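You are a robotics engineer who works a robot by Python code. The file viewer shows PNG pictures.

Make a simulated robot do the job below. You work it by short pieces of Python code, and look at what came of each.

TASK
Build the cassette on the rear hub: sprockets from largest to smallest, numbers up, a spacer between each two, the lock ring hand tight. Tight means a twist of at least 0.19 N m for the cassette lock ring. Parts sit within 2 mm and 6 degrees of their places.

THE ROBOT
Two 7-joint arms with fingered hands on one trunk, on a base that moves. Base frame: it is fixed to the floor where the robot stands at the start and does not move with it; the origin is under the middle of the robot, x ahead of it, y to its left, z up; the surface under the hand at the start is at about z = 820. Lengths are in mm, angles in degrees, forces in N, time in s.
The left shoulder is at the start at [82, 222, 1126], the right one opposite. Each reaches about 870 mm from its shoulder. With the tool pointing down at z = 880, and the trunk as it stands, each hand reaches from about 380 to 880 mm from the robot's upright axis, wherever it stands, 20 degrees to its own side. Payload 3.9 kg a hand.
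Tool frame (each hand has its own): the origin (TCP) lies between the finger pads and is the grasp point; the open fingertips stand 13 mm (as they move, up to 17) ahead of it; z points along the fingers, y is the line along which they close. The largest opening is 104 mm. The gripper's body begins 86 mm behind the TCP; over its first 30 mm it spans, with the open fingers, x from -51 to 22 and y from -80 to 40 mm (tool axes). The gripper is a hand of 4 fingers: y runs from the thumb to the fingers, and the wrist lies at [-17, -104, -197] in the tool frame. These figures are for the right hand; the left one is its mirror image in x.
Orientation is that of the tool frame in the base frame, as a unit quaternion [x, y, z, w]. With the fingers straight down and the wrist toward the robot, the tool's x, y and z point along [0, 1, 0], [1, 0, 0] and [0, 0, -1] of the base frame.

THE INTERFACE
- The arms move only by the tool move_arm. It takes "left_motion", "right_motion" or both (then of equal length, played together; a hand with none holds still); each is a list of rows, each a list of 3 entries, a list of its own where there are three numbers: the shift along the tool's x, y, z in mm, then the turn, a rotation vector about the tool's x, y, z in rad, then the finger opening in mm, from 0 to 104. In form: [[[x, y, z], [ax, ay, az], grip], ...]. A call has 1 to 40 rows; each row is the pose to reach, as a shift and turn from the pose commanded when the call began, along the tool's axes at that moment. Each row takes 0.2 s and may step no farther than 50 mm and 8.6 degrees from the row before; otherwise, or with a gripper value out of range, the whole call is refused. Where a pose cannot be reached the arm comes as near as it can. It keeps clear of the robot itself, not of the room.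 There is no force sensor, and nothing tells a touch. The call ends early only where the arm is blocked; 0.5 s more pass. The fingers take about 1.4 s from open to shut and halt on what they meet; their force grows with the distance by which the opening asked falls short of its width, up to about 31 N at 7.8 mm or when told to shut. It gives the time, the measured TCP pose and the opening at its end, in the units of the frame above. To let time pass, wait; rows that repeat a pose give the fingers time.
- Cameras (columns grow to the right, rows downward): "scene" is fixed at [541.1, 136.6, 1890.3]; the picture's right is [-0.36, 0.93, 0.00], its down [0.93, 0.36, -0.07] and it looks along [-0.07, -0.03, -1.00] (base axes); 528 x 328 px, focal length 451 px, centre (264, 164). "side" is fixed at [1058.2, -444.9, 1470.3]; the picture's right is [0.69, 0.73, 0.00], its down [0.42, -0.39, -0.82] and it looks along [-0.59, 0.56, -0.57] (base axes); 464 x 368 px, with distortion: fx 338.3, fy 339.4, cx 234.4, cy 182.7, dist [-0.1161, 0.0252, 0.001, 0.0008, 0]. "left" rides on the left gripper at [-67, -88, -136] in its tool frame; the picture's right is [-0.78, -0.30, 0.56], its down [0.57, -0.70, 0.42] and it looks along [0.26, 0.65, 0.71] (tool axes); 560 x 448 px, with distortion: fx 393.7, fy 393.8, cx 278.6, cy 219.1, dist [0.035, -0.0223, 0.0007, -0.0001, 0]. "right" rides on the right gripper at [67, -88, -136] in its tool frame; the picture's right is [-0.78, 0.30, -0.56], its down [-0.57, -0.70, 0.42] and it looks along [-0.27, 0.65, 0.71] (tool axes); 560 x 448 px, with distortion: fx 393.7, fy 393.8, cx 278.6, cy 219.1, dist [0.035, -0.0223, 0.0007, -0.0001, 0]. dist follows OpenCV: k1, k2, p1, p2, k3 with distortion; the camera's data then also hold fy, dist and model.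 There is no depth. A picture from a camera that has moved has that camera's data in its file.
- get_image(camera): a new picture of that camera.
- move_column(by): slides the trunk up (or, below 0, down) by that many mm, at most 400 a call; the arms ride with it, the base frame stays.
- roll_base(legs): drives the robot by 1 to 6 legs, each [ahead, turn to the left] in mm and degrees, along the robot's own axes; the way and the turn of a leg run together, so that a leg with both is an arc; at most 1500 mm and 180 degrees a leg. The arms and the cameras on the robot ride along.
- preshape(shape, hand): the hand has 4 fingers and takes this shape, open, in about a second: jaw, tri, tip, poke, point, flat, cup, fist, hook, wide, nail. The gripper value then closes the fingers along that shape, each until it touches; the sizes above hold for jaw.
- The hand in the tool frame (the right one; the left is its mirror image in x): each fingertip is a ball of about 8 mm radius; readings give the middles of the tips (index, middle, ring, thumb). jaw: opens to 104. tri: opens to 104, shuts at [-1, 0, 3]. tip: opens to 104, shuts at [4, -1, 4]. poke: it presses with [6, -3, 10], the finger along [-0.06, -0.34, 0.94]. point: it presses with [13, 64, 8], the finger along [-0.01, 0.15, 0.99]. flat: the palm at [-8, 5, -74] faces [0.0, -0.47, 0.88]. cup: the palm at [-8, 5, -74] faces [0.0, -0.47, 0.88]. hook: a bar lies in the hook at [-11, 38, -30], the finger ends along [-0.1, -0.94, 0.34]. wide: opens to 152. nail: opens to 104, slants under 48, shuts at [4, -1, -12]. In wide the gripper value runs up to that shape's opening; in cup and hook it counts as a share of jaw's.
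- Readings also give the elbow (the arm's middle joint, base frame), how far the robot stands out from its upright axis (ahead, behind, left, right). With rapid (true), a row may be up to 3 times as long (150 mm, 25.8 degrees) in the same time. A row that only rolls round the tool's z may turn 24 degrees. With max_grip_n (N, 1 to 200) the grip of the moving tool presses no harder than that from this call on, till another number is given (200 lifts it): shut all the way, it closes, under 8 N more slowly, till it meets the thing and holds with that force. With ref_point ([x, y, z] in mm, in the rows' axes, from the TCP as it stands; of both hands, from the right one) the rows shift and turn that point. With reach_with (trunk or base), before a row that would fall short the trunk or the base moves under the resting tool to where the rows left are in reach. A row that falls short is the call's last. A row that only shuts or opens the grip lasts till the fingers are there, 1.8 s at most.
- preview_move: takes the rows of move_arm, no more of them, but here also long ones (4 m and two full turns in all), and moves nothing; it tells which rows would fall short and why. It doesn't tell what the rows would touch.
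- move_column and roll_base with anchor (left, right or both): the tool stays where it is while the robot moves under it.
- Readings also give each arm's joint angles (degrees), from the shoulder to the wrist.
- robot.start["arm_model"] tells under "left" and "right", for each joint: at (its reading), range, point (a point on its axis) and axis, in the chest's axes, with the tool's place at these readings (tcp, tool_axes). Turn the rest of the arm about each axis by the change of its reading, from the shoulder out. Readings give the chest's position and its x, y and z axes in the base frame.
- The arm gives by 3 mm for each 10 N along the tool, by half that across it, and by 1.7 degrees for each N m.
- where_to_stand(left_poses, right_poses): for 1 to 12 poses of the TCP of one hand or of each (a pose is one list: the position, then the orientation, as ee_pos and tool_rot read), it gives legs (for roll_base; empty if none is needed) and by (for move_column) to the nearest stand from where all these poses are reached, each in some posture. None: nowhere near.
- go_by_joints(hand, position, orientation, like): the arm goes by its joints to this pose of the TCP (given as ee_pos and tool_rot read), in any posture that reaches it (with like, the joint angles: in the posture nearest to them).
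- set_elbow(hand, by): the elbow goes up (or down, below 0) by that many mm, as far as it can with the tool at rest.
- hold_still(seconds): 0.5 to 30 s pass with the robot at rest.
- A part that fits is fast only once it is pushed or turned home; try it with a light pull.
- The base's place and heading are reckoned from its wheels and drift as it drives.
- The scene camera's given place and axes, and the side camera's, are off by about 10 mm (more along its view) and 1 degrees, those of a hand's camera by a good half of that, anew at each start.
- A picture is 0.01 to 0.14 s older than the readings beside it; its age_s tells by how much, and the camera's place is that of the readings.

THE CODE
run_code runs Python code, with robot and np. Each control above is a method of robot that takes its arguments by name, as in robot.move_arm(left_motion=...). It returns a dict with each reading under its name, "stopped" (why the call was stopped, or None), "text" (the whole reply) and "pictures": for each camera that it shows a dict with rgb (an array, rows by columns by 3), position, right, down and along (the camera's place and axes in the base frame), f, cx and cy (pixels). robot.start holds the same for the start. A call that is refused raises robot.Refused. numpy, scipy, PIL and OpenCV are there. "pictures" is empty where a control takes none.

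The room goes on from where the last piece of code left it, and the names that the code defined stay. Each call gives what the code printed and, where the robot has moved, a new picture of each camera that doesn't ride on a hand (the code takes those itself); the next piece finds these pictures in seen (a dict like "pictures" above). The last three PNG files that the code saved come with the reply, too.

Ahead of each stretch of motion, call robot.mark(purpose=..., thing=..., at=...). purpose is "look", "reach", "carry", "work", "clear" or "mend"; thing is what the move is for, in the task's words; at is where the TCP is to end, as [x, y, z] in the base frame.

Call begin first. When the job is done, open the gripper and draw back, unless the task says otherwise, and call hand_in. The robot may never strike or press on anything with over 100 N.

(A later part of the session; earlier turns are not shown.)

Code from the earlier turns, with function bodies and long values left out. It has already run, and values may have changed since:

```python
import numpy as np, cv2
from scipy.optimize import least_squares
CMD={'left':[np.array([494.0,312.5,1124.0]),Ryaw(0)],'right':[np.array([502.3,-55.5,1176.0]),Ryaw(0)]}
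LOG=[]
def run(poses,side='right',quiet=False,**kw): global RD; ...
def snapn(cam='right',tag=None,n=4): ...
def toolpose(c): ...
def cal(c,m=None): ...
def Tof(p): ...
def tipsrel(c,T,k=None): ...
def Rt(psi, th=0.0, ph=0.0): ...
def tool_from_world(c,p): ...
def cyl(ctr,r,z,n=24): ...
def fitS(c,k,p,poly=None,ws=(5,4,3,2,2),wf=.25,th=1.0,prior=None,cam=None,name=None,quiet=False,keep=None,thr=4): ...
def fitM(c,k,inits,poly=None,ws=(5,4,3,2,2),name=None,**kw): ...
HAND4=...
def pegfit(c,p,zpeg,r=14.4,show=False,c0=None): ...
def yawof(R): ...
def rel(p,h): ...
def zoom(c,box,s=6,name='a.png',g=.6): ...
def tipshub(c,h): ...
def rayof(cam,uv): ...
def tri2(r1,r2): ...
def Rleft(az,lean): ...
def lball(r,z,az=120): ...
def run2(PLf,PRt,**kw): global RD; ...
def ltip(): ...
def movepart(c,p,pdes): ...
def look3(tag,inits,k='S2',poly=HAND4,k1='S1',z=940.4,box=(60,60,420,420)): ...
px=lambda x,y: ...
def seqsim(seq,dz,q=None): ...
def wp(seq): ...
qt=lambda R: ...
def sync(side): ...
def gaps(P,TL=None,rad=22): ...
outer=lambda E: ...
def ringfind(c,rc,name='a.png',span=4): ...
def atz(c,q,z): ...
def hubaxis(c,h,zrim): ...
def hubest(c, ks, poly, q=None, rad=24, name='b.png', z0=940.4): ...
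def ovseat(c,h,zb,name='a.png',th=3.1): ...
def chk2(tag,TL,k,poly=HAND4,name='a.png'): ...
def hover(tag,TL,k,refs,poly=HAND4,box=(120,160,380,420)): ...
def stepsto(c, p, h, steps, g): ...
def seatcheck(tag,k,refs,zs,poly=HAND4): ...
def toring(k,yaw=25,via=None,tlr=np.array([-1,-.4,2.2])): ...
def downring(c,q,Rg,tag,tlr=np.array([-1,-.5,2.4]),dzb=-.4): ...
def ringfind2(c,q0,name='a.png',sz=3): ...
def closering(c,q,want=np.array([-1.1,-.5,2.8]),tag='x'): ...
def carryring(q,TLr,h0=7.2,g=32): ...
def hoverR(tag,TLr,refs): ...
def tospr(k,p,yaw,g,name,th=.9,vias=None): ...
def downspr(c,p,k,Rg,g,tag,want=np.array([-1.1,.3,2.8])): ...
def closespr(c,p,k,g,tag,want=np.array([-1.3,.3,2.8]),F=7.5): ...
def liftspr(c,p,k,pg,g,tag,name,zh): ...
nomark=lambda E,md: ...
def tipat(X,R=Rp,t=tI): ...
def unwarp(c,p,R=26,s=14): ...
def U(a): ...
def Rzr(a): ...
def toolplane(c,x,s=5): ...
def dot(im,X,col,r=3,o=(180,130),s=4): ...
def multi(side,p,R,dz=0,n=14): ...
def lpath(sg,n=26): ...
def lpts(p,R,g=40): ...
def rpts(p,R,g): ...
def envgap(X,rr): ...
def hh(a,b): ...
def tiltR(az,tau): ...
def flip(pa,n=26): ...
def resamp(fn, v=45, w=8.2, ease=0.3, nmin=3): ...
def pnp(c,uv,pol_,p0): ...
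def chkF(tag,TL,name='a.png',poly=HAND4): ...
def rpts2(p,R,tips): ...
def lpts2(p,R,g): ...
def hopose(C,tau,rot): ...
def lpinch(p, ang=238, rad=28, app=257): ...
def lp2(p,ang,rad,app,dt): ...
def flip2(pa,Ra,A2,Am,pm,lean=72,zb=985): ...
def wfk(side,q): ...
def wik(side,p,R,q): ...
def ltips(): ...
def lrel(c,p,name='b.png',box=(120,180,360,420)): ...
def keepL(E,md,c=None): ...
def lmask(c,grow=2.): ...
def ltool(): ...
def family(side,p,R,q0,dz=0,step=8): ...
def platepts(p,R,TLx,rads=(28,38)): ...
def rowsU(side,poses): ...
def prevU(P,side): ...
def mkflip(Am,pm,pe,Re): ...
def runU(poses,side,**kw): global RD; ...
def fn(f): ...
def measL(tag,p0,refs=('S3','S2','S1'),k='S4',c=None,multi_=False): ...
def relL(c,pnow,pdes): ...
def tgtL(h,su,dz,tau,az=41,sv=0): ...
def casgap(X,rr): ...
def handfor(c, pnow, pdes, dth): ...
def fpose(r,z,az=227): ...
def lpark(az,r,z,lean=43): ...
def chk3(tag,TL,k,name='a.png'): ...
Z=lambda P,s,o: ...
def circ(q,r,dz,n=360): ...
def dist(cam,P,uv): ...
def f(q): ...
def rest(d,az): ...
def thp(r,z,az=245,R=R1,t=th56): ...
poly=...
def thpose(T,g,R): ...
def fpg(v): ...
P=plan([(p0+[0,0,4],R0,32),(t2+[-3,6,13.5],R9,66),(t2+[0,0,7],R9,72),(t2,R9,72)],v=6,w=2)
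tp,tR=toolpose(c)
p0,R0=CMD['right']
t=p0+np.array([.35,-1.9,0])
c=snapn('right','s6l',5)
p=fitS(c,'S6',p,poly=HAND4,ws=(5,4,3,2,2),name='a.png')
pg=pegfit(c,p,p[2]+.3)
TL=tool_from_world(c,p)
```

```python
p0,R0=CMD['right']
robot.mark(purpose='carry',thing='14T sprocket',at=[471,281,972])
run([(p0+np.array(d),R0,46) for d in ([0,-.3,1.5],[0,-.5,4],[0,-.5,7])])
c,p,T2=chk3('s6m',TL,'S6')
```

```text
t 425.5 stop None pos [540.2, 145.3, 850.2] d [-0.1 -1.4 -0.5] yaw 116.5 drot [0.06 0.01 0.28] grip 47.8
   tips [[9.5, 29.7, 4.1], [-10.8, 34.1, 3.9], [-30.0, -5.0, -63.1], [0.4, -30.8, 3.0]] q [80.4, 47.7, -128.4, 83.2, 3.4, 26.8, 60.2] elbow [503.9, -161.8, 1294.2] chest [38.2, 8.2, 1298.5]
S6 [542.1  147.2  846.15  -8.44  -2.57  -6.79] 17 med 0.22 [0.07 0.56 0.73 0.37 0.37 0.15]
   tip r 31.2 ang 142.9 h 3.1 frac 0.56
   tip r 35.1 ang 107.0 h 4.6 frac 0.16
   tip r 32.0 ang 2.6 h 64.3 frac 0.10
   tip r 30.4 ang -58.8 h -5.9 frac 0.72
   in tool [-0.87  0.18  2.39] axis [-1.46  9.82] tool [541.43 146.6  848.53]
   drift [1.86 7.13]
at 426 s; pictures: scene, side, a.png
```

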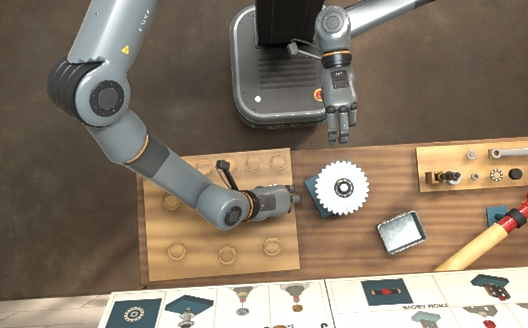

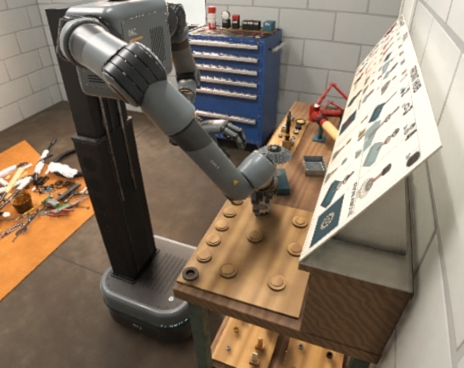

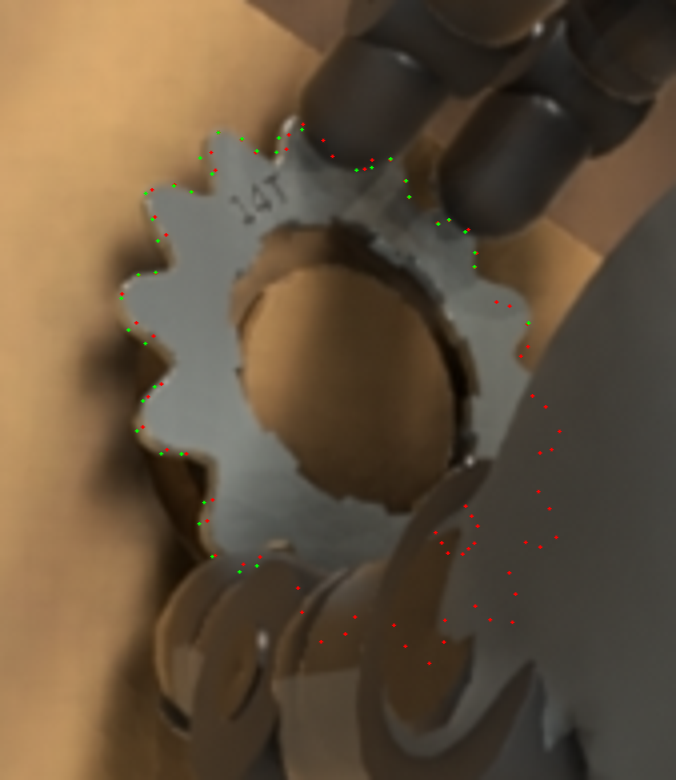

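```python
cl=snapn('left','zl33',4); zoom(cl,(470,150,560,260),9,'c.png',.6)
L={c_['tag']:c_ for c_ in LOG}
def levelfit(tag,k,p0,th=1.0,name=None,sd=.12):
    c_=L[tag]; p=fitS(c_,k,p0,poly=HAND4,ws=(6,4,3,2,2),th=th,prior=(np.r_[p0[:3],0,0,p0[5]],np.array([9,9,9,sd,sd,9])),name=name,quiet=True)
    tp,tR=toolpose(c_); T=Tof(p); hs=[(T[1].T@(tp+tR@np.array(x)-T[0])) for x in c_['rd']['right_fingertips']]
    print(tag,p.round(2),'in tool',(tR.T@(p[:3]-tp)).round(2),'h',[round(float(x[2]),1) for x in (hs[0],hs[1],hs[3])],'r',[round(float(np.hypot(*x[:2])),1) for x in (hs[0],hs[1],hs[3])]); return p
for th in (1.0,1.9):
    for t in ('s6a','s6b','s6c'): levelfit(t,'S6',np.array([542.6,149,840.3,0,0,-2.2]),th)
    for t in ('s6k','s6l'): levelfit(t,'S6',np.array([542.3,149.5,841.3,0,0,-5]),th)
```

```text
s6a [542.17 148.12 841.87  -0.06  -0.    -2.11] in tool [-1.39  0.22 15.91] h [12.3, 12.7, 12.8] r [41.7, 42.0, 42.0]
s6b [542.68 149.15 839.41  -0.1    0.03  -2.16] in tool [-2.34 -0.78  5.49] h [1.6, 1.8, 2.0] r [41.8, 40.6, 39.5]
s6c [543.31 150.02 840.06  -0.03   0.01  -2.26] in tool [-2.39  0.33  3.09] h [-0.7, -0.8, -0.3] r [34.7, 36.3, 35.6]
s6k [542.62 150.14 841.65  -0.05  -0.01  -4.86] in tool [-1.8  -0.79  1.98] h [-0.9, -1.5, -1.8] r [39.0, 39.3, 36.8]
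s6l [542.01 149.39 839.92  -0.1   -0.01  -4.94] in tool [-2.23 -0.09  2.44] h [-0.6, -1.0, -1.5] r [35.6, 36.3, 34.6]
s6a [542.27 148.8  841.07  -0.05  -0.01  -2.11] in tool [-1.8   0.76 16.71] h [13.1, 13.4, 13.6] r [41.3, 41.4, 42.6]
s6b [542.82 149.98 838.54  -0.11   0.02  -2.1 ] in tool [-2.86 -0.11  6.37] h [2.5, 2.7, 2.8] r [41.3, 39.8, 40.3]
s6c [543.41 150.55 839.55  -0.08  -0.    -2.2 ] in tool [-2.73  0.75  3.61] h [-0.2, -0.3, 0.2] r [34.4, 35.8, 36.0]
s6k [542.7  150.51 841.29  -0.07  -0.01  -4.8 ] in tool [-2.04 -0.5   2.34] h [-0.5, -1.1, -1.5] r [38.8, 38.9, 37.1]
s6l [542.06 149.6  839.71  -0.12  -0.    -4.92] in tool [-2.36  0.08  2.64] h [-0.4, -0.8, -1.3] r [35.5, 36.1, 34.8]
at 426 s; pictures: c.png
```

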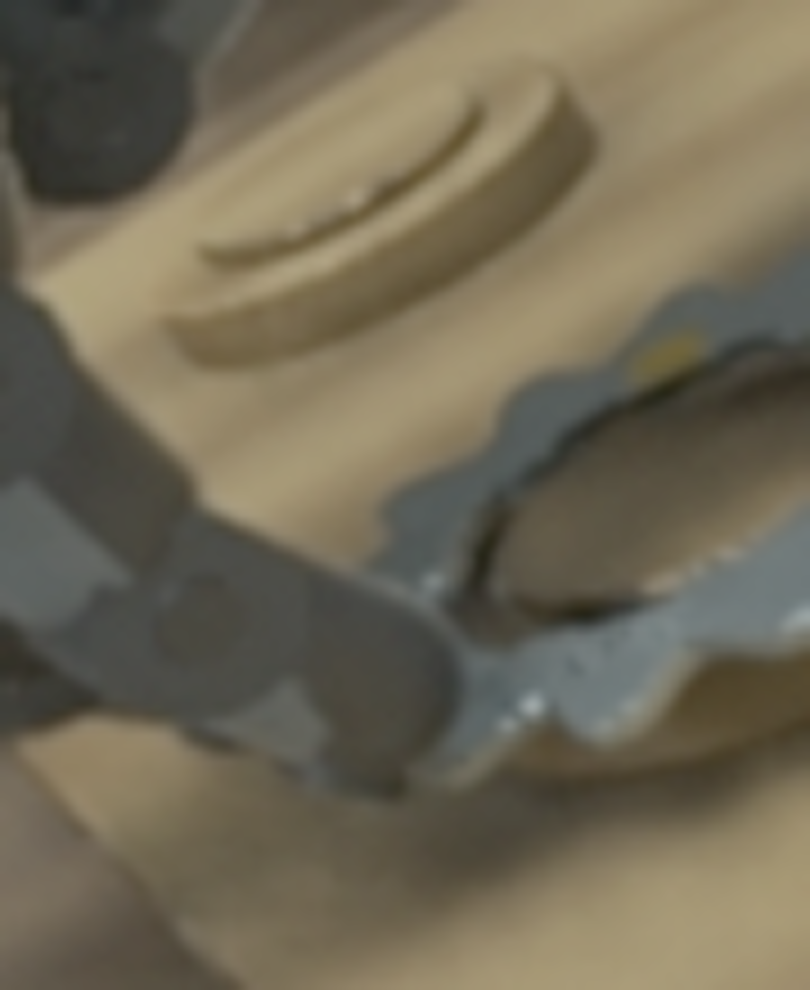

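```python
c_=L['s5d']; tp,tR=toolpose(c_); g0=tp+tR@np.array([-2.3,-.3,2.])
best=None
for k_ in np.arange(-180,180,22.5):
    pass
kk=-130.8+(yawof(tR)-75.2); print(kk)
for th in (1.0,1.9):
    for t in ('s5a','s5c','s5d'): levelfit(t,'S5',np.r_[g0,0,0,kk],th,name='a.png' if t=='s5d' else None)
for t in ('s5e','s5f','s5g'):
    c_=L[t]; tp,tR=toolpose(c_); p_=fitS(c_,'S5',np.r_[tp+tR@np.array([-2.3,-.3,2.]),0,0,-130.8+(yawof(tR)-75.2)],poly=HAND4,ws=(5,4,3,2,2),quiet=True); print(t); tipsrel(c_,Tof(p_),'S5')
```

```text
-233.36808051094738
s5a [ 716.12   96.83  839.98    0.02   -0.16 -233.38] in tool [11.78  7.87 17.72] h [13.5, 14.3, 14.4] r [38.5, 44.7, 57.6]
s5c [ 716.8    97.51  841.08   -0.02   -0.01 -233.34] in tool [-2.48  0.32  3.29] h [-0.1, -0.2, 0.3] r [45.2, 43.6, 44.6]
s5d [ 717.76   96.22  840.6    -0.02   -0.06 -233.18] in tool [-3.01  0.21  1.77] h [-2.0, -1.7, -2.0] r [40.4, 39.8, 38.8]
s5a [ 716.22   96.65  839.76    0.04   -0.15 -233.38] in tool [11.67  8.05 17.94] h [13.7, 14.5, 14.6] r [38.4, 44.5, 57.7]
s5c [ 716.89   97.28  840.83   -0.     -0.04 -233.35] in tool [-2.64  0.5   3.55] h [0.2, 0.1, 0.5] r [45.1, 43.4, 44.8]
s5d [ 717.87   95.97  840.32   -0.01   -0.09 -233.2 ] in tool [-3.19  0.43  2.05] h [-1.7, -1.4, -1.7] r [40.2, 39.6, 39.0]
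s5e
   tip r 40.3 ang -135.2 h -1.8 frac 0.49
   tip r 39.8 ang -165.7 h -1.6 frac 0.13
   tip r 28.0 ang 104.9 h 65.4 frac 0.15
   tip r 38.9 ang 21.5 h -1.4 frac 0.45
   in tool [-3.01  0.27  2.09] axis [0.15 0.21] tool [710.24  94.94 863.5 ]
s5f
   tip r 40.2 ang -135.1 h -1.9 frac 0.49
   tip r 39.6 ang -165.7 h -1.7 frac 0.13
   tip r 27.9 ang 105.4 h 65.6 frac 0.18
   tip r 39.0 ang 21.5 h -1.1 frac 0.45
   in tool [-3.05  0.4   2.24] axis [ 0.18 -0.13] tool [587.7  150.74 867.93]
s5g
   tip r 40.3 ang -135.0 h -2.1 frac 0.49
   tip r 39.8 ang -165.6 h -1.7 frac 0.14
   tip r 27.6 ang 105.1 h 65.5 frac 0.17
   tip r 38.9 ang 21.7 h -1.5 frac 0.46
   in tool [-3.01  0.28  2.01] axis [-0.16  0.1 ] tool [468.82 280.06 973.73]
at 426 s; pictures: a.png
```

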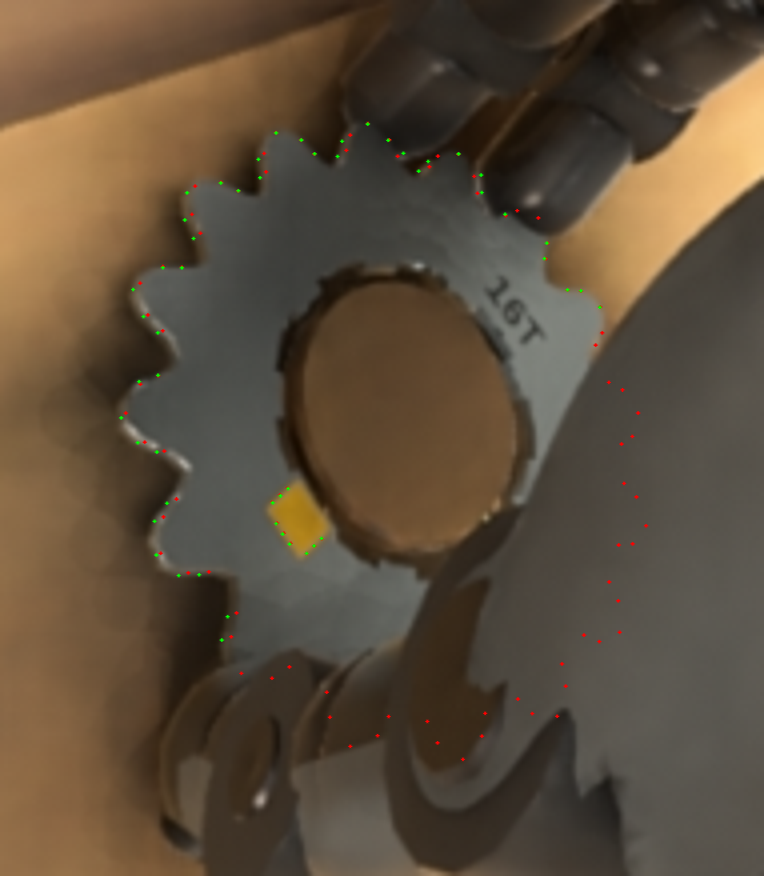

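```python
p0,R0=CMD['right']; R10=Rt(115.6,.5)
robot.mark(purpose='mend',thing='14T sprocket',at=[540,147,842])
run([(p0+[0,.2,-2.5],R0,46),(p0+[0,.2,-2.5],R0,62),(p0+[0,.3,-5.5],R10,62),(p0+[0,.3,-7.9],R10,62)])
c=snapn('right','s6n',5); L['s6n']=c
p=fitM(c,'S6',[[542.5+dx,148.5+dy,z_,0,0,-5.5] for dx,dy in ((0,0),(1,-2),(-1,1)) for z_ in (840,842)],poly=HAND4,name='b.png'); tipsrel(c,Tof(p),'S6')
p=levelfit('s6n','S6',p,name='a.png'); print('peg rel plate',pegfit(c,p,p[2]+.3))
```

```text
t 427.4 stop None pos [538.4, 147.9, 842.4] d [-1.9  0.9 -0.4] yaw 115.7 drot [0.06 0.13 0.05] grip 61.1
   tips [[10.1, 38.3, 3.2], [-11.2, 39.1, 3.5], [-30.4, -7.2, -53.6], [0.2, -39.5, 3.0]] q [79.8, 46.9, -128.4, 82.6, 3.7, 25.9, 60.6] elbow [505.3, -161.8, 1289.7] chest [38.1, 8.4, 1298.5]
score 32 S6 [540.99 150.13 841.21  -1.21  -4.8   -7.13] 20 med 0.08 [0.07 0.48 0.67 0.41 0.35 0.13]
   tip r 38.3 ang 140.2 h 0.7 frac 0.46
   tip r 38.7 ang 108.2 h -1.0 frac 0.21
   tip r 35.1 ang 12.0 h 51.4 frac 0.47
   tip r 41.1 ang -59.5 h -4.9 frac 0.69
   in tool [-1.28  1.76  0.68] axis [3.98 3.81] tool [540.61 147.99 841.87]
s6n [541.33 151.1  838.82   0.06  -0.21  -6.49] in tool [-2.01  2.45  3.07] h [0.4, -0.1, -0.4] r [37.8, 37.8, 42.0]
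peg rel plate [ 2.2  -0.35]
at 427 s; pictures: scene, side, b.png, a.png
```

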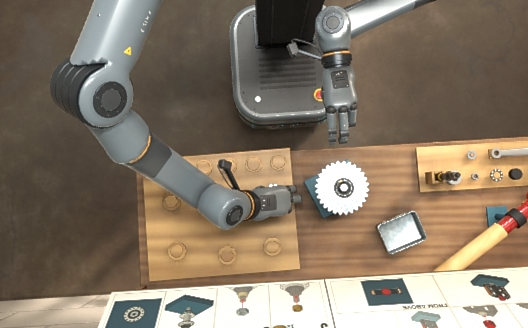

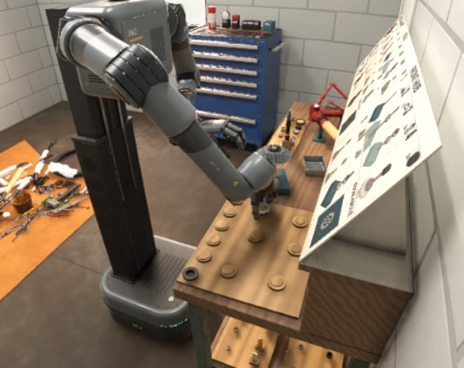

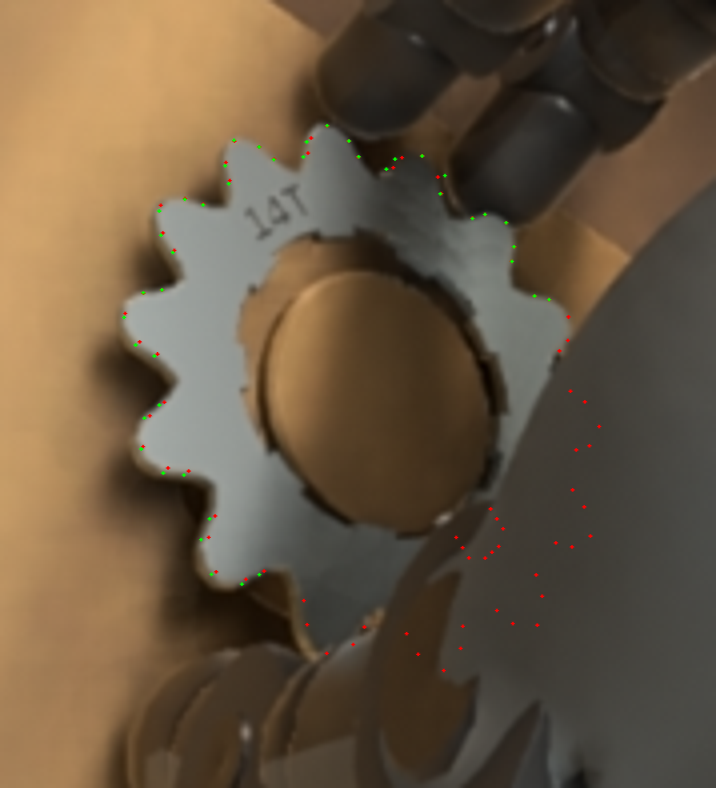

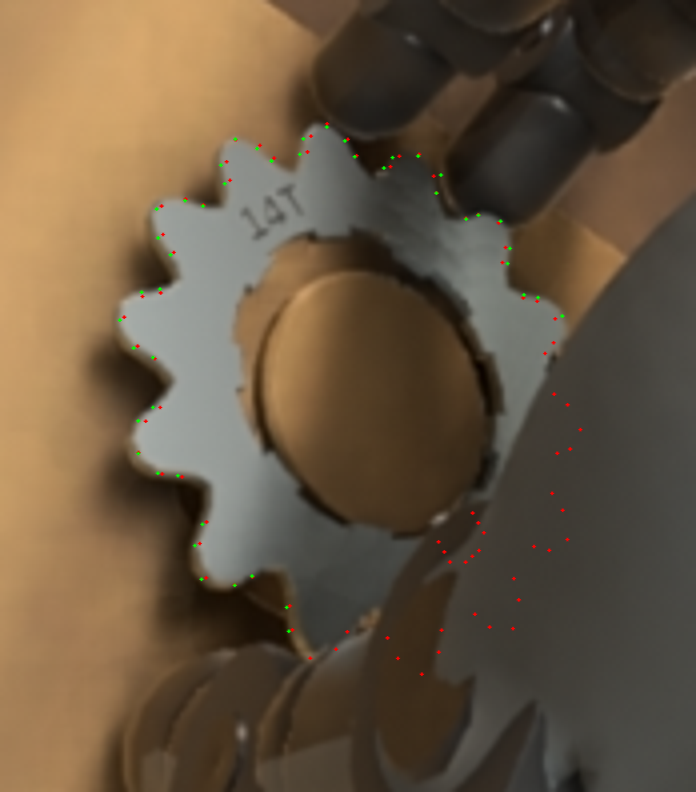

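```python
p0,R0=CMD['right']
run([(p0+[.5,0,-.3],R0,57),(p0+[1.6,-.2,-.3],R0,57),(p0+[2.7,-.4,-.3],R0,57)])
c=snapn('right','s6o',5); L['s6o']=c
p=fitM(c,'S6',[[543+dx,149+dy,z_,0,0,-6.5] for dx,dy in ((0,0),(1,-2),(-1,1)) for z_ in (840,842)],poly=HAND4,name='b.png'); tipsrel(c,Tof(p),'S6')
p=levelfit('s6o','S6',p,name='a.png'); print('peg rel plate',pegfit(c,p,p[2]+.3))
```

```text
t 428.5 stop None pos [543.1, 146.6, 843.4] d [ 0.1 -0.   0.9] yaw 115.7 drot [0.06 0.13 0.05] grip 56.8
   tips [[10.0, 36.5, 4.0], [-11.0, 38.1, 4.0], [-30.4, -7.2, -53.6], [-0.8, -38.3, 2.8]] q [79.6, 46.7, -128.4, 81.8, 3.8, 26.4, 60.5] elbow [504.9, -160.1, 1287.3] chest [38.0, 8.2, 1298.5]
score 35 S6 [543.19 148.16 841.03  -1.24  -0.28  -6.93] 23 med 0.13 [0.06 0.27 0.36 0.27 0.31 0.1 ]
   tip r 38.1 ang 138.2 h -2.5 frac 0.38
   tip r 39.8 ang 106.9 h -2.4 frac 0.16
   tip r 31.4 ang 16.4 h 53.8 frac 0.64
   tip r 38.1 ang -56.3 h -3.7 frac 0.81
   in tool [-0.18 -0.14  0.36] axis [-0.13  1.86] tool [542.97 148.21 841.4 ]
s6o [543.2  148.37 840.39  -0.14   0.06  -6.98] in tool [-0.29  0.04  1.01] h [-2.5, -2.5, -2.3] r [37.9, 39.6, 38.3]
peg rel plate [-0.05  1.  ]
at 428 s; pictures: scene, side, b.png, a.png
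```

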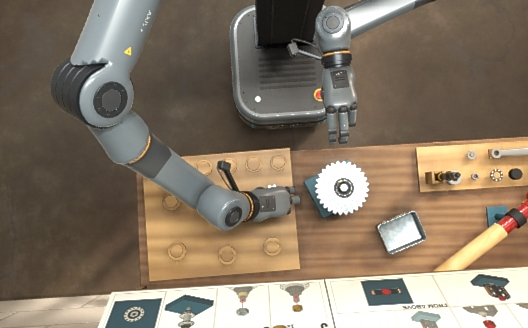

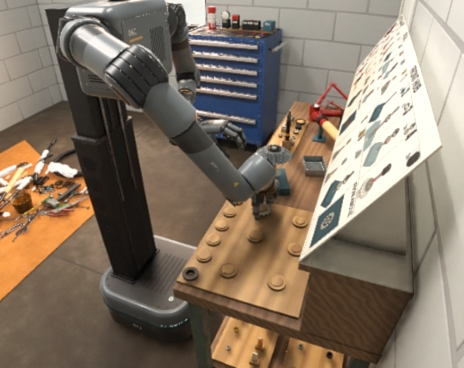

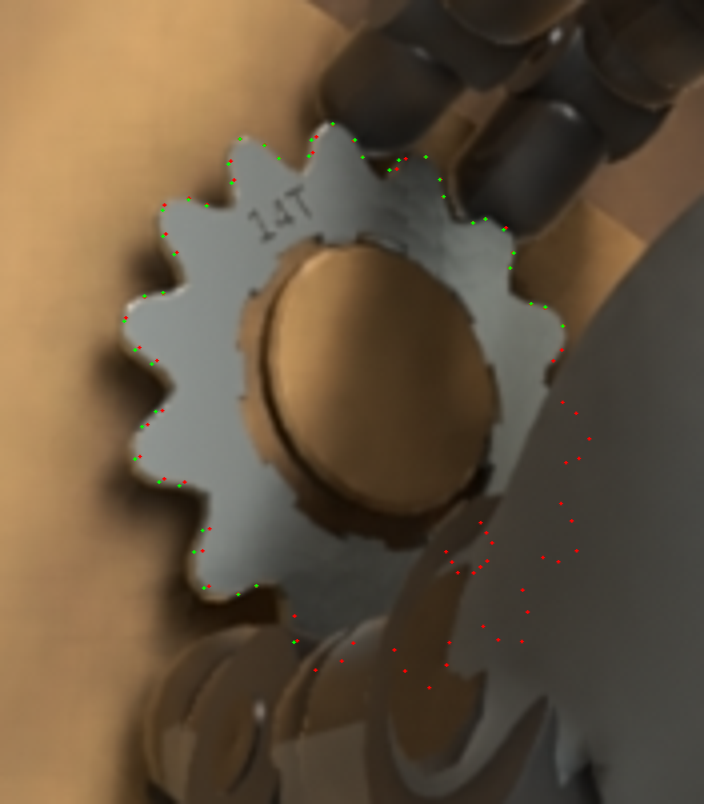

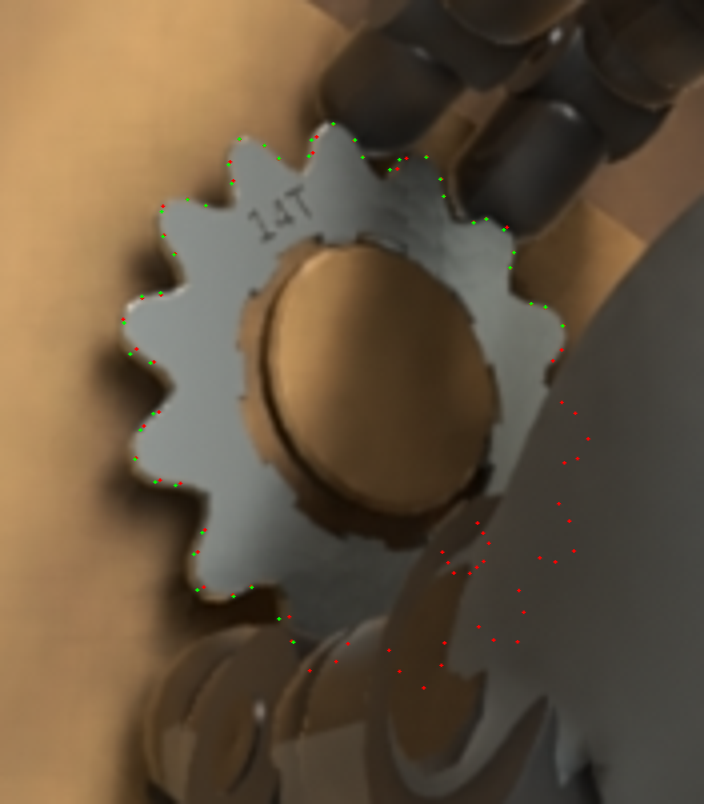

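```python
p0,R0=CMD['right']; R11=Rt(113.2,.5); t=p0+np.array([-1.9,0,.25])
robot.mark(purpose='reach',thing='14T sprocket',at=[541,147,842])
run([(t,R11,57),(t,R11,57),(t,R11,46)],max_grip_n=6)
c=snapn('right','s6p',5); L['s6p']=c
p=fitS(c,'S6',p,poly=HAND4,ws=(6,4,3,2,2),name='b.png'); tipsrel(c,Tof(p),'S6'); TL=tool_from_world(c,p)
p=levelfit('s6p','S6',p,name='a.png'); pg=pegfit(c,p,p[2]+.3); print('peg rel plate',pg)
```

```text
t 429.7 stop None pos [541.1, 145.8, 842.4] d [ 0.  -0.8 -0.4] yaw 113.1 drot [-0.03  0.01 -0.13] grip 53.8
   tips [[10.2, 34.0, 3.2], [-10.8, 35.1, 4.4], [-30.0, -6.4, -55.0], [0.4, -36.1, 2.8]] q [79.5, 47.8, -127.9, 83.9, 4.2, 23.7, 61.6] elbow [502.8, -164.8, 1288.1] chest [38.1, 8.2, 1298.5]
S6 [543.94 147.66 840.68  -0.31   0.05  -6.6 ] 21 med 0.11 [0.08 0.29 0.37 0.3  0.35 0.11]
   tip r 36.8 ang 138.6 h -1.1 frac 0.39
   tip r 37.1 ang 105.5 h -2.3 frac 0.11
   tip r 29.0 ang 16.9 h 56.5 frac 0.66
   tip r 35.3 ang -63.9 h -1.7 frac 0.52
   in tool [-1.76 -0.83  1.58] axis [0.02 0.84] tool [542.01 147.72 842.28]
s6p [543.92 147.59 840.68  -0.04   0.03  -6.63] in tool [-1.71 -0.88  1.59] h [-1.2, -2.5, -1.6] r [36.9, 37.1, 35.3]
peg rel plate [-0.35  1.  ]
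at 430 s; pictures: scene, side, b.png, a.png
```

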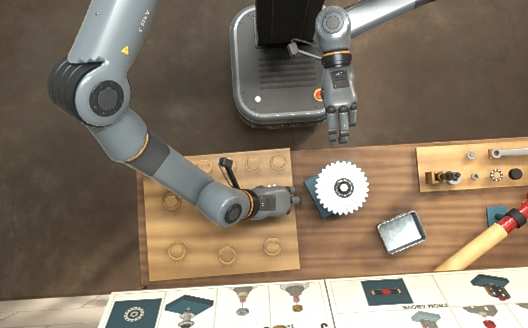

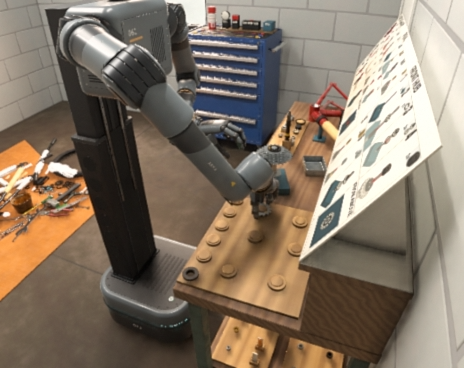

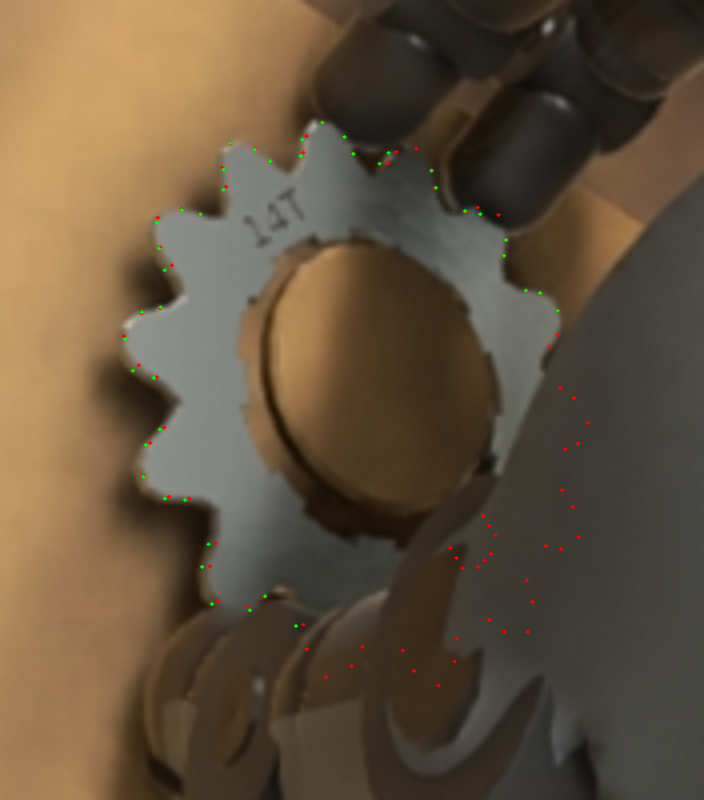

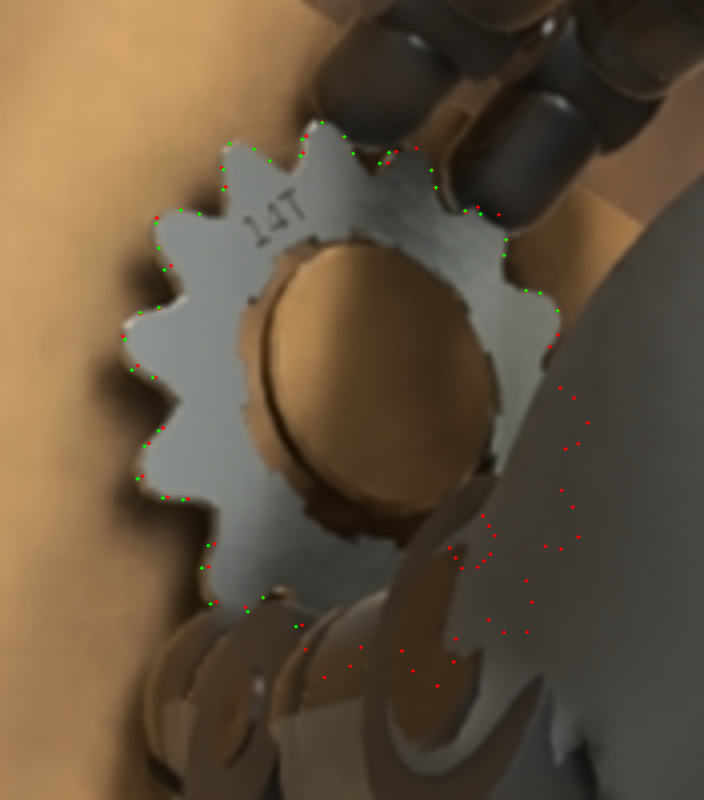

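```python
p0,R0=CMD['right']
robot.mark(purpose='carry',thing='14T sprocket',at=[471,281,972])
run([(p0+np.array(d),R0,46) for d in ([-.3,.8,0],[-.3,.8,.5],[-.3,.8,2],[-.3,.8,4.5],[-.3,.8,7])])
c,p,T2=chk3('s6q',TL,'S6')
```

```text
t 431.2 stop None pos [540.9, 147.7, 847.5] d [ 0.1  0.3 -2.3] yaw 113.1 drot [-0.03  0.01 -0.13] grip 43.6
   tips [[8.9, 29.0, 4.0], [-10.6, 30.7, 3.3], [-30.2, -4.8, -63.2], [0.2, -29.5, 2.6]] q [80.5, 48.2, -128.2, 84.9, 4.0, 23.6, 62.2] elbow [504.0, -163.1, 1294.4] chest [38.2, 8.2, 1298.5]
S6 [548.58 157.99 832.72   4.27   2.64  -9.33] 14 med 0.48 [0.14 0.46 0.58 0.65 0.9  0.25]
   tip r 29.8 ang 158.8 h 10.7 frac 0.18
   tip r 25.8 ang 118.4 h 11.5 frac 0.61
   tip r 21.1 ang 20.0 h 80.8 frac 0.78
   tip r 35.4 ang -72.5 h 16.7 frac 0.19
   in tool [-8.67  5.88 16.75] axis [-0.69 -4.38] tool [542.99 149.04 849.43]
   drift [17.97  5.93]
at 431 s; pictures: scene, side, a.png
```

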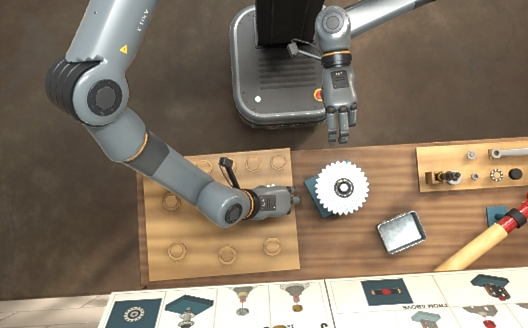

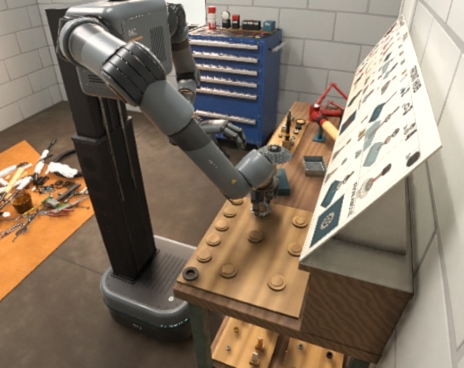

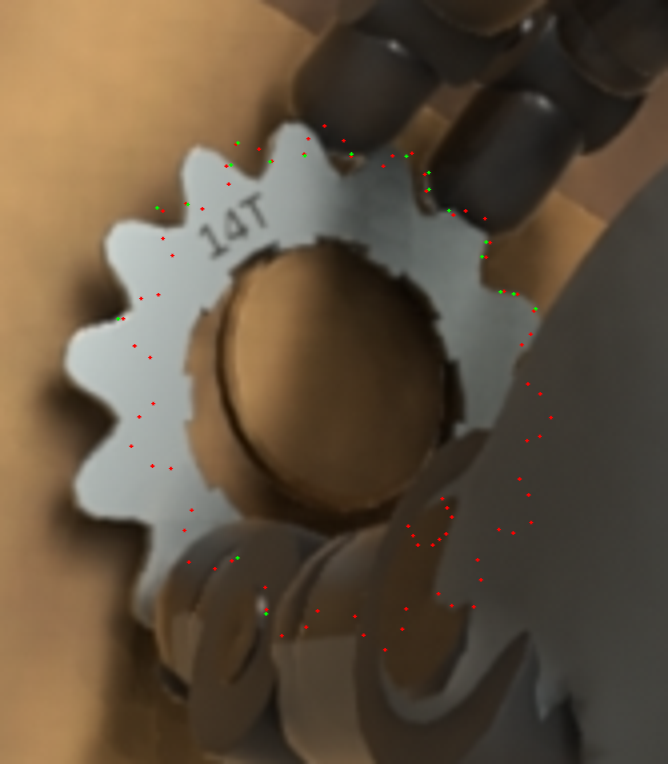

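```python
zoom(c,(150,220,370,440),4,'a.png',.6)
tp,tR=toolpose(c)
p=fitM(c,'S6',[np.r_[tp+tR@np.array([-2,y_,z_]),t_*np.sin(np.radians(113)),-t_*np.cos(np.radians(113)),-6.5] for y_,z_,t_ in ((-4,6,7),(-5,7,8),(-3,5,5),(-6,8,9))],poly=poly,name='b.png'); tipsrel(c,Tof(p),'S6')
cl=snapn('left','zl34',4); zoom(cl,(470,150,560,260),9,'c.png',.6)
```

```text
score 25 S6 [545.9  145.73 843.91   7.91   0.43  -7.24] 15 med 0.11 [0.1  0.5  0.77 0.63 0.61 0.16]
   tip r 34.8 ang 137.5 h -2.0 frac 0.35
   tip r 36.1 ang 105.5 h -2.5 frac 0.11
   tip r 33.0 ang 43.5 h 66.8 frac 0.70
   tip r 24.8 ang -62.9 h 5.9 frac 0.56
   in tool [-1.39 -4.23  5.47] axis [ 2.75 -6.85] tool [542.99 149.04 849.43]
at 431 s; pictures: a.png, b.png, c.png
```

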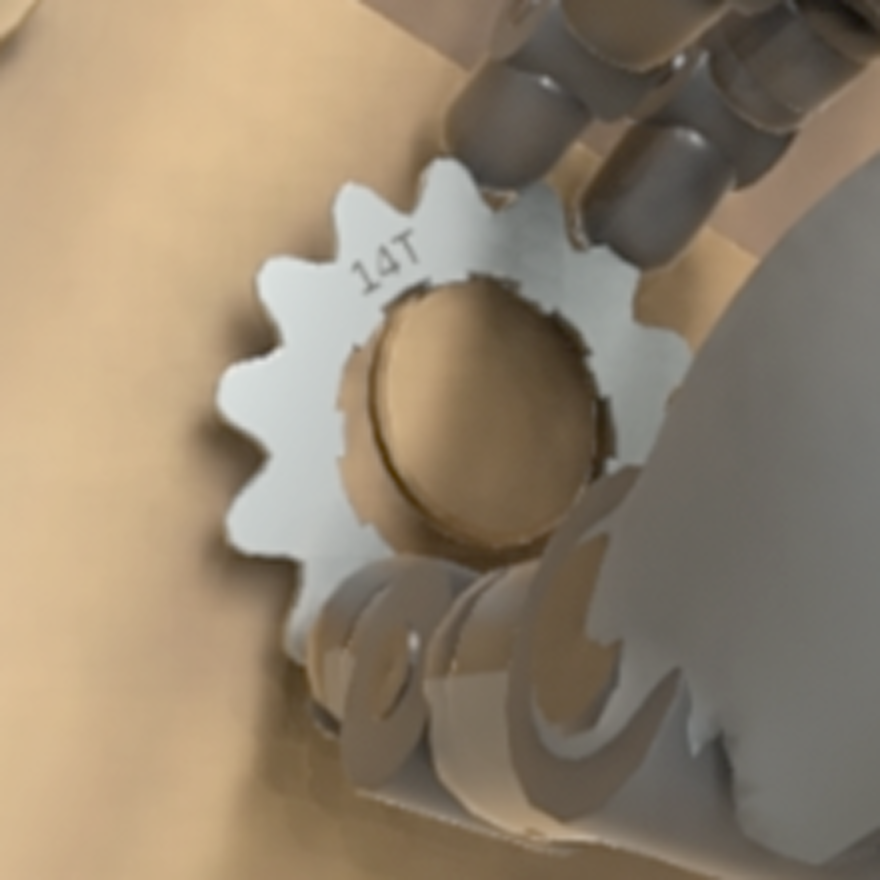

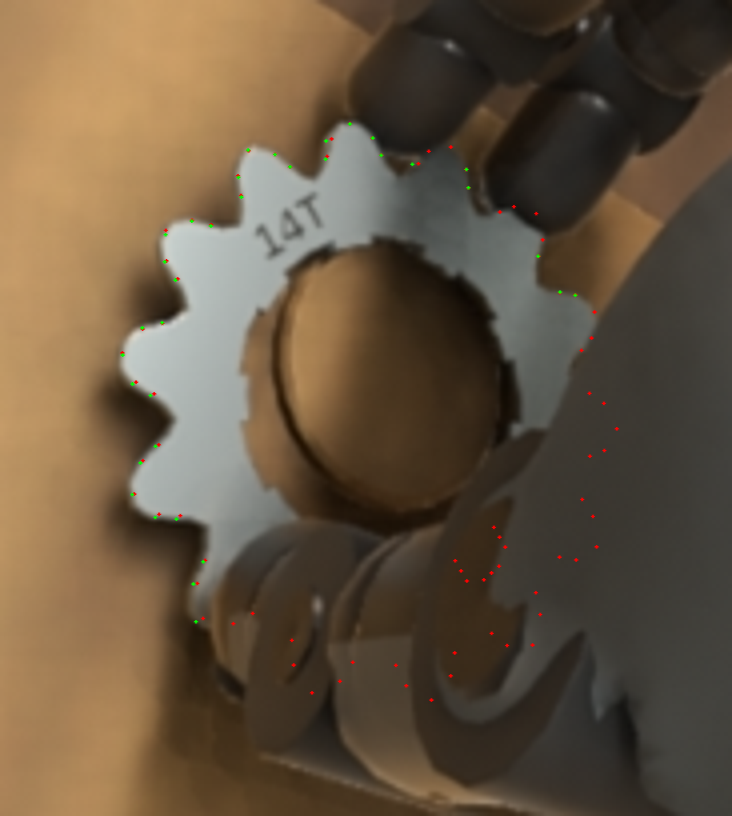

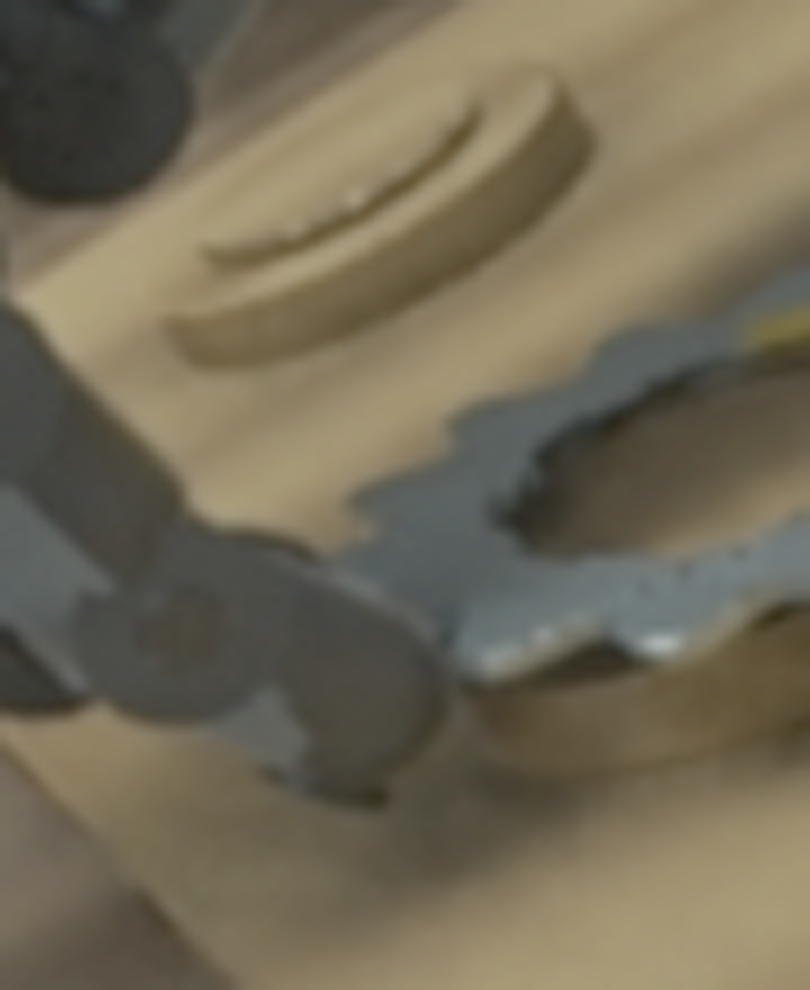

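```python
cm=cal(c); ptop=Z([(379,350),(381,410),(403,470),(445,520),(500,544),(550,530),(590,470),(592,410)],4,(150,220))
s=least_squares(lambda v:np.r_[dist(cm,cyl(v,14.4,v[2],360),ptop),(v[2]-841)/.7],[544,149,841.]); pk=s.x; d=pk[:2]-p[:2]; print(pk.round(2),s.fun.round(1),d.round(2))
p0,R0=CMD['right']; a=p0+np.r_[d*.95,-.7]
tp,tR=toolpose(c); g=np.r_[pk[:2],0]-R11@np.array([-2.4,0,0])+(p0-tp); g[2]=842.7; print(p0,a,g)
robot.mark(purpose='mend',thing='14T sprocket',at=[float(x) for x in g.round()])
run([((p0+a)/2,R0,46),(a,R0,46),(a,R0,64),((a+g)/2,R0,64),(g,R0,64)])
c=snapn('right','s6r',5); L['s6r']=c
p=fitM(c,'S6',[[543.5+dx,148.5+dy,z_,0,0,-7] for dx,dy in ((0,0),(1,-2),(-1,1)) for z_ in (840,842)],poly=HAND4,name='b.png'); tipsrel(c,Tof(p),'S6')
p=levelfit('s6r','S6',p,name='a.png'); print('peg rel plate',pegfit(c,p,p[2]+.3))
```

```text
[545.43 150.21 841.18] [1.5 0.1 0.7 0.4 0.6 0.5 0.3 0.  0.3] [-0.46  4.47]
[540.79766734 147.42371727 849.75      ] [540.35848826 151.67414551 849.05      ] [541.03500349 147.64838679 842.7       ]
t 433.2 stop None pos [541.5, 148.0, 842.0] d [ 0.5  0.4 -0.7] yaw 113.1 drot [ 0.08  0.03 -0.13] grip 65.2
   tips [[10.0, 38.7, 4.1], [-11.2, 41.0, 4.0], [-30.0, -6.6, -54.0], [0.3, -41.0, 3.5]] q [79.3, 47.5, -127.9, 83.4, 4.3, 23.9, 61.7] elbow [500.9, -164.2, 1287.1] chest [38.1, 8.2, 1298.5]
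score 13 S6 [542.94 144.08 838.81   7.68  20.56   0.83] 13 med 0.26 [0.15 0.34 0.4  0.33 0.51 0.35]
   tip r 41.5 ang 122.3 h -13.7 frac 0.76
   tip r 45.8 ang 95.5 h -8.5 frac 0.72
   tip r 19.1 ang 64.2 h 62.3 frac 0.50
   tip r 35.8 ang -69.1 h 9.1 frac 0.32
   in tool [ 0.73 -4.05  3.38] axis [-15.31 -14.18] tool [542.06 148.07 842.23]
s6r [546.55 144.15 839.52  -0.01   0.03  -8.35] in tool [-2.62 -5.38  2.64] h [-1.0, -0.9, -1.2] r [45.9, 47.2, 35.7]
peg rel plate [-0.95 -2.3 ]
at 433 s; pictures: scene, side, b.png, a.png
```

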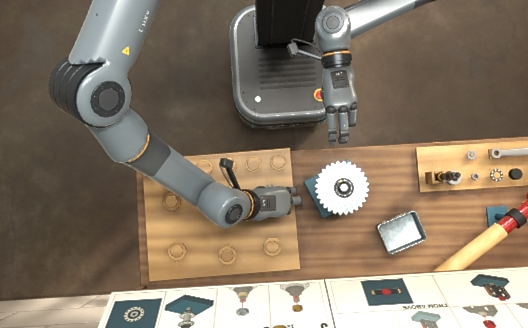

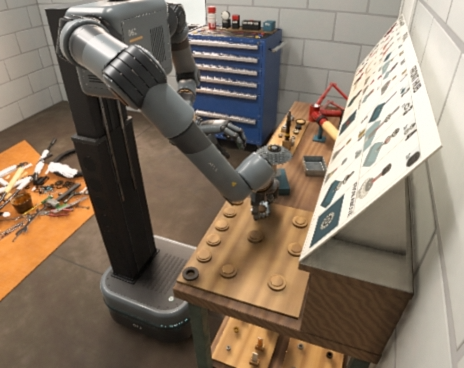

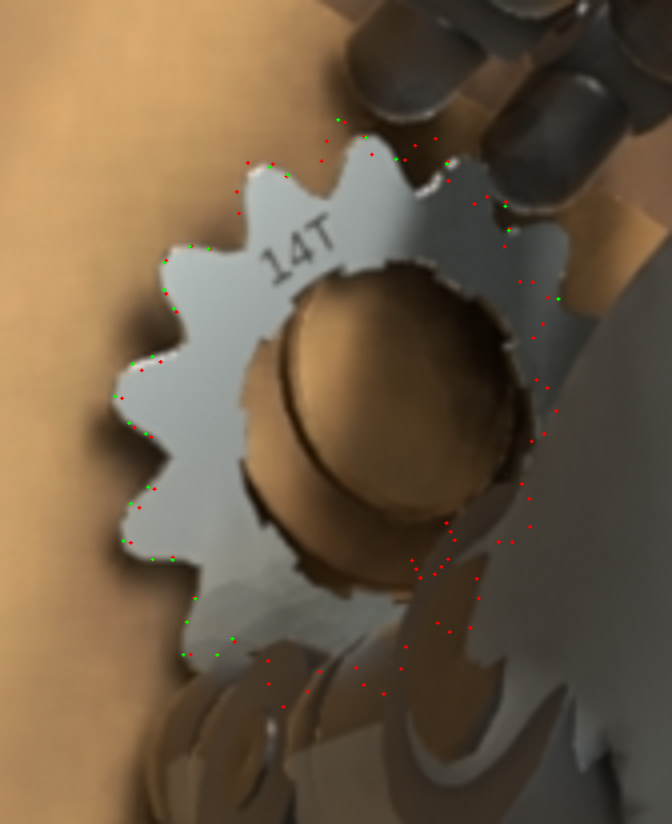

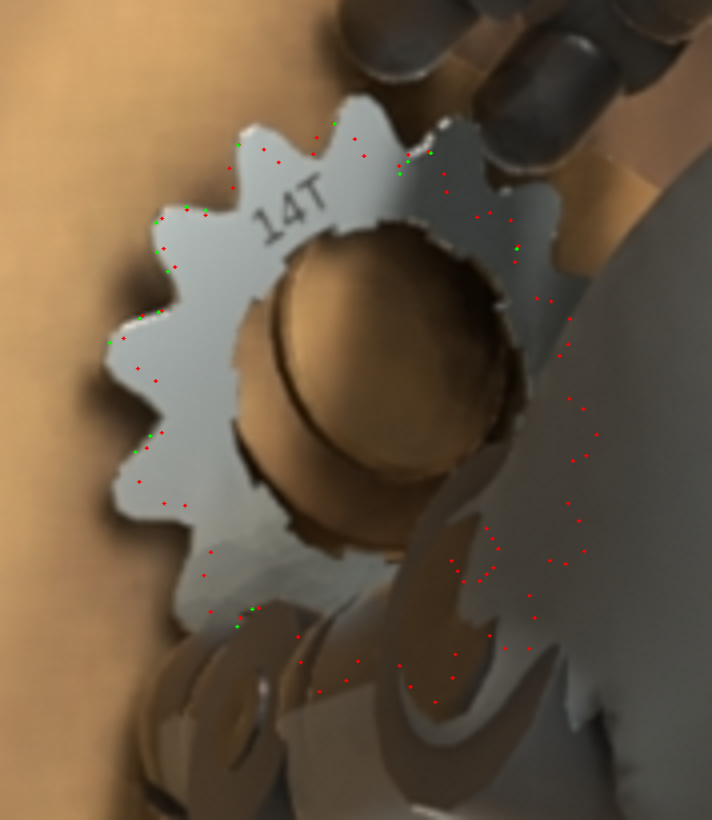

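```python
zoom(c,(150,220,370,440),4,'a.png',.6)
tp,tR=toolpose(c)
p=fitM(c,'S6',[np.r_[tp+tR@np.array([-2,y_,z_]),t_*np.sin(np.radians(113)),-t_*np.cos(np.radians(113)),-7] for y_ in (-6,-8,-10) for z_ in (-1,1,3) for t_ in (8,13,18)],poly=poly,name='b.png'); tipsrel(c,Tof(p),'S6')
cl=snapn('left','zl35',4); zoom(cl,(470,150,560,260),9,'c.png',.6)
```

```text
score 19 S6 [545.89 142.02 843.14  12.76   6.95  -6.45] 6 med 0.07 [0.18 0.55 1.15 1.41 2.48 0.76]
   tip r 44.5 ang 133.6 h -16.1 frac 0.20
   tip r 46.6 ang 106.7 h -16.2 frac 0.15
   tip r 30.8 ang 54.8 h 51.9 frac 0.14
   tip r 34.1 ang -63.0 h 3.7 frac 0.55
   in tool [-1.16 -7.05 -1.  ] axis [ -1.15 -13.73] tool [542.06 148.07 842.23]
at 433 s; pictures: a.png, b.png, c.png
```

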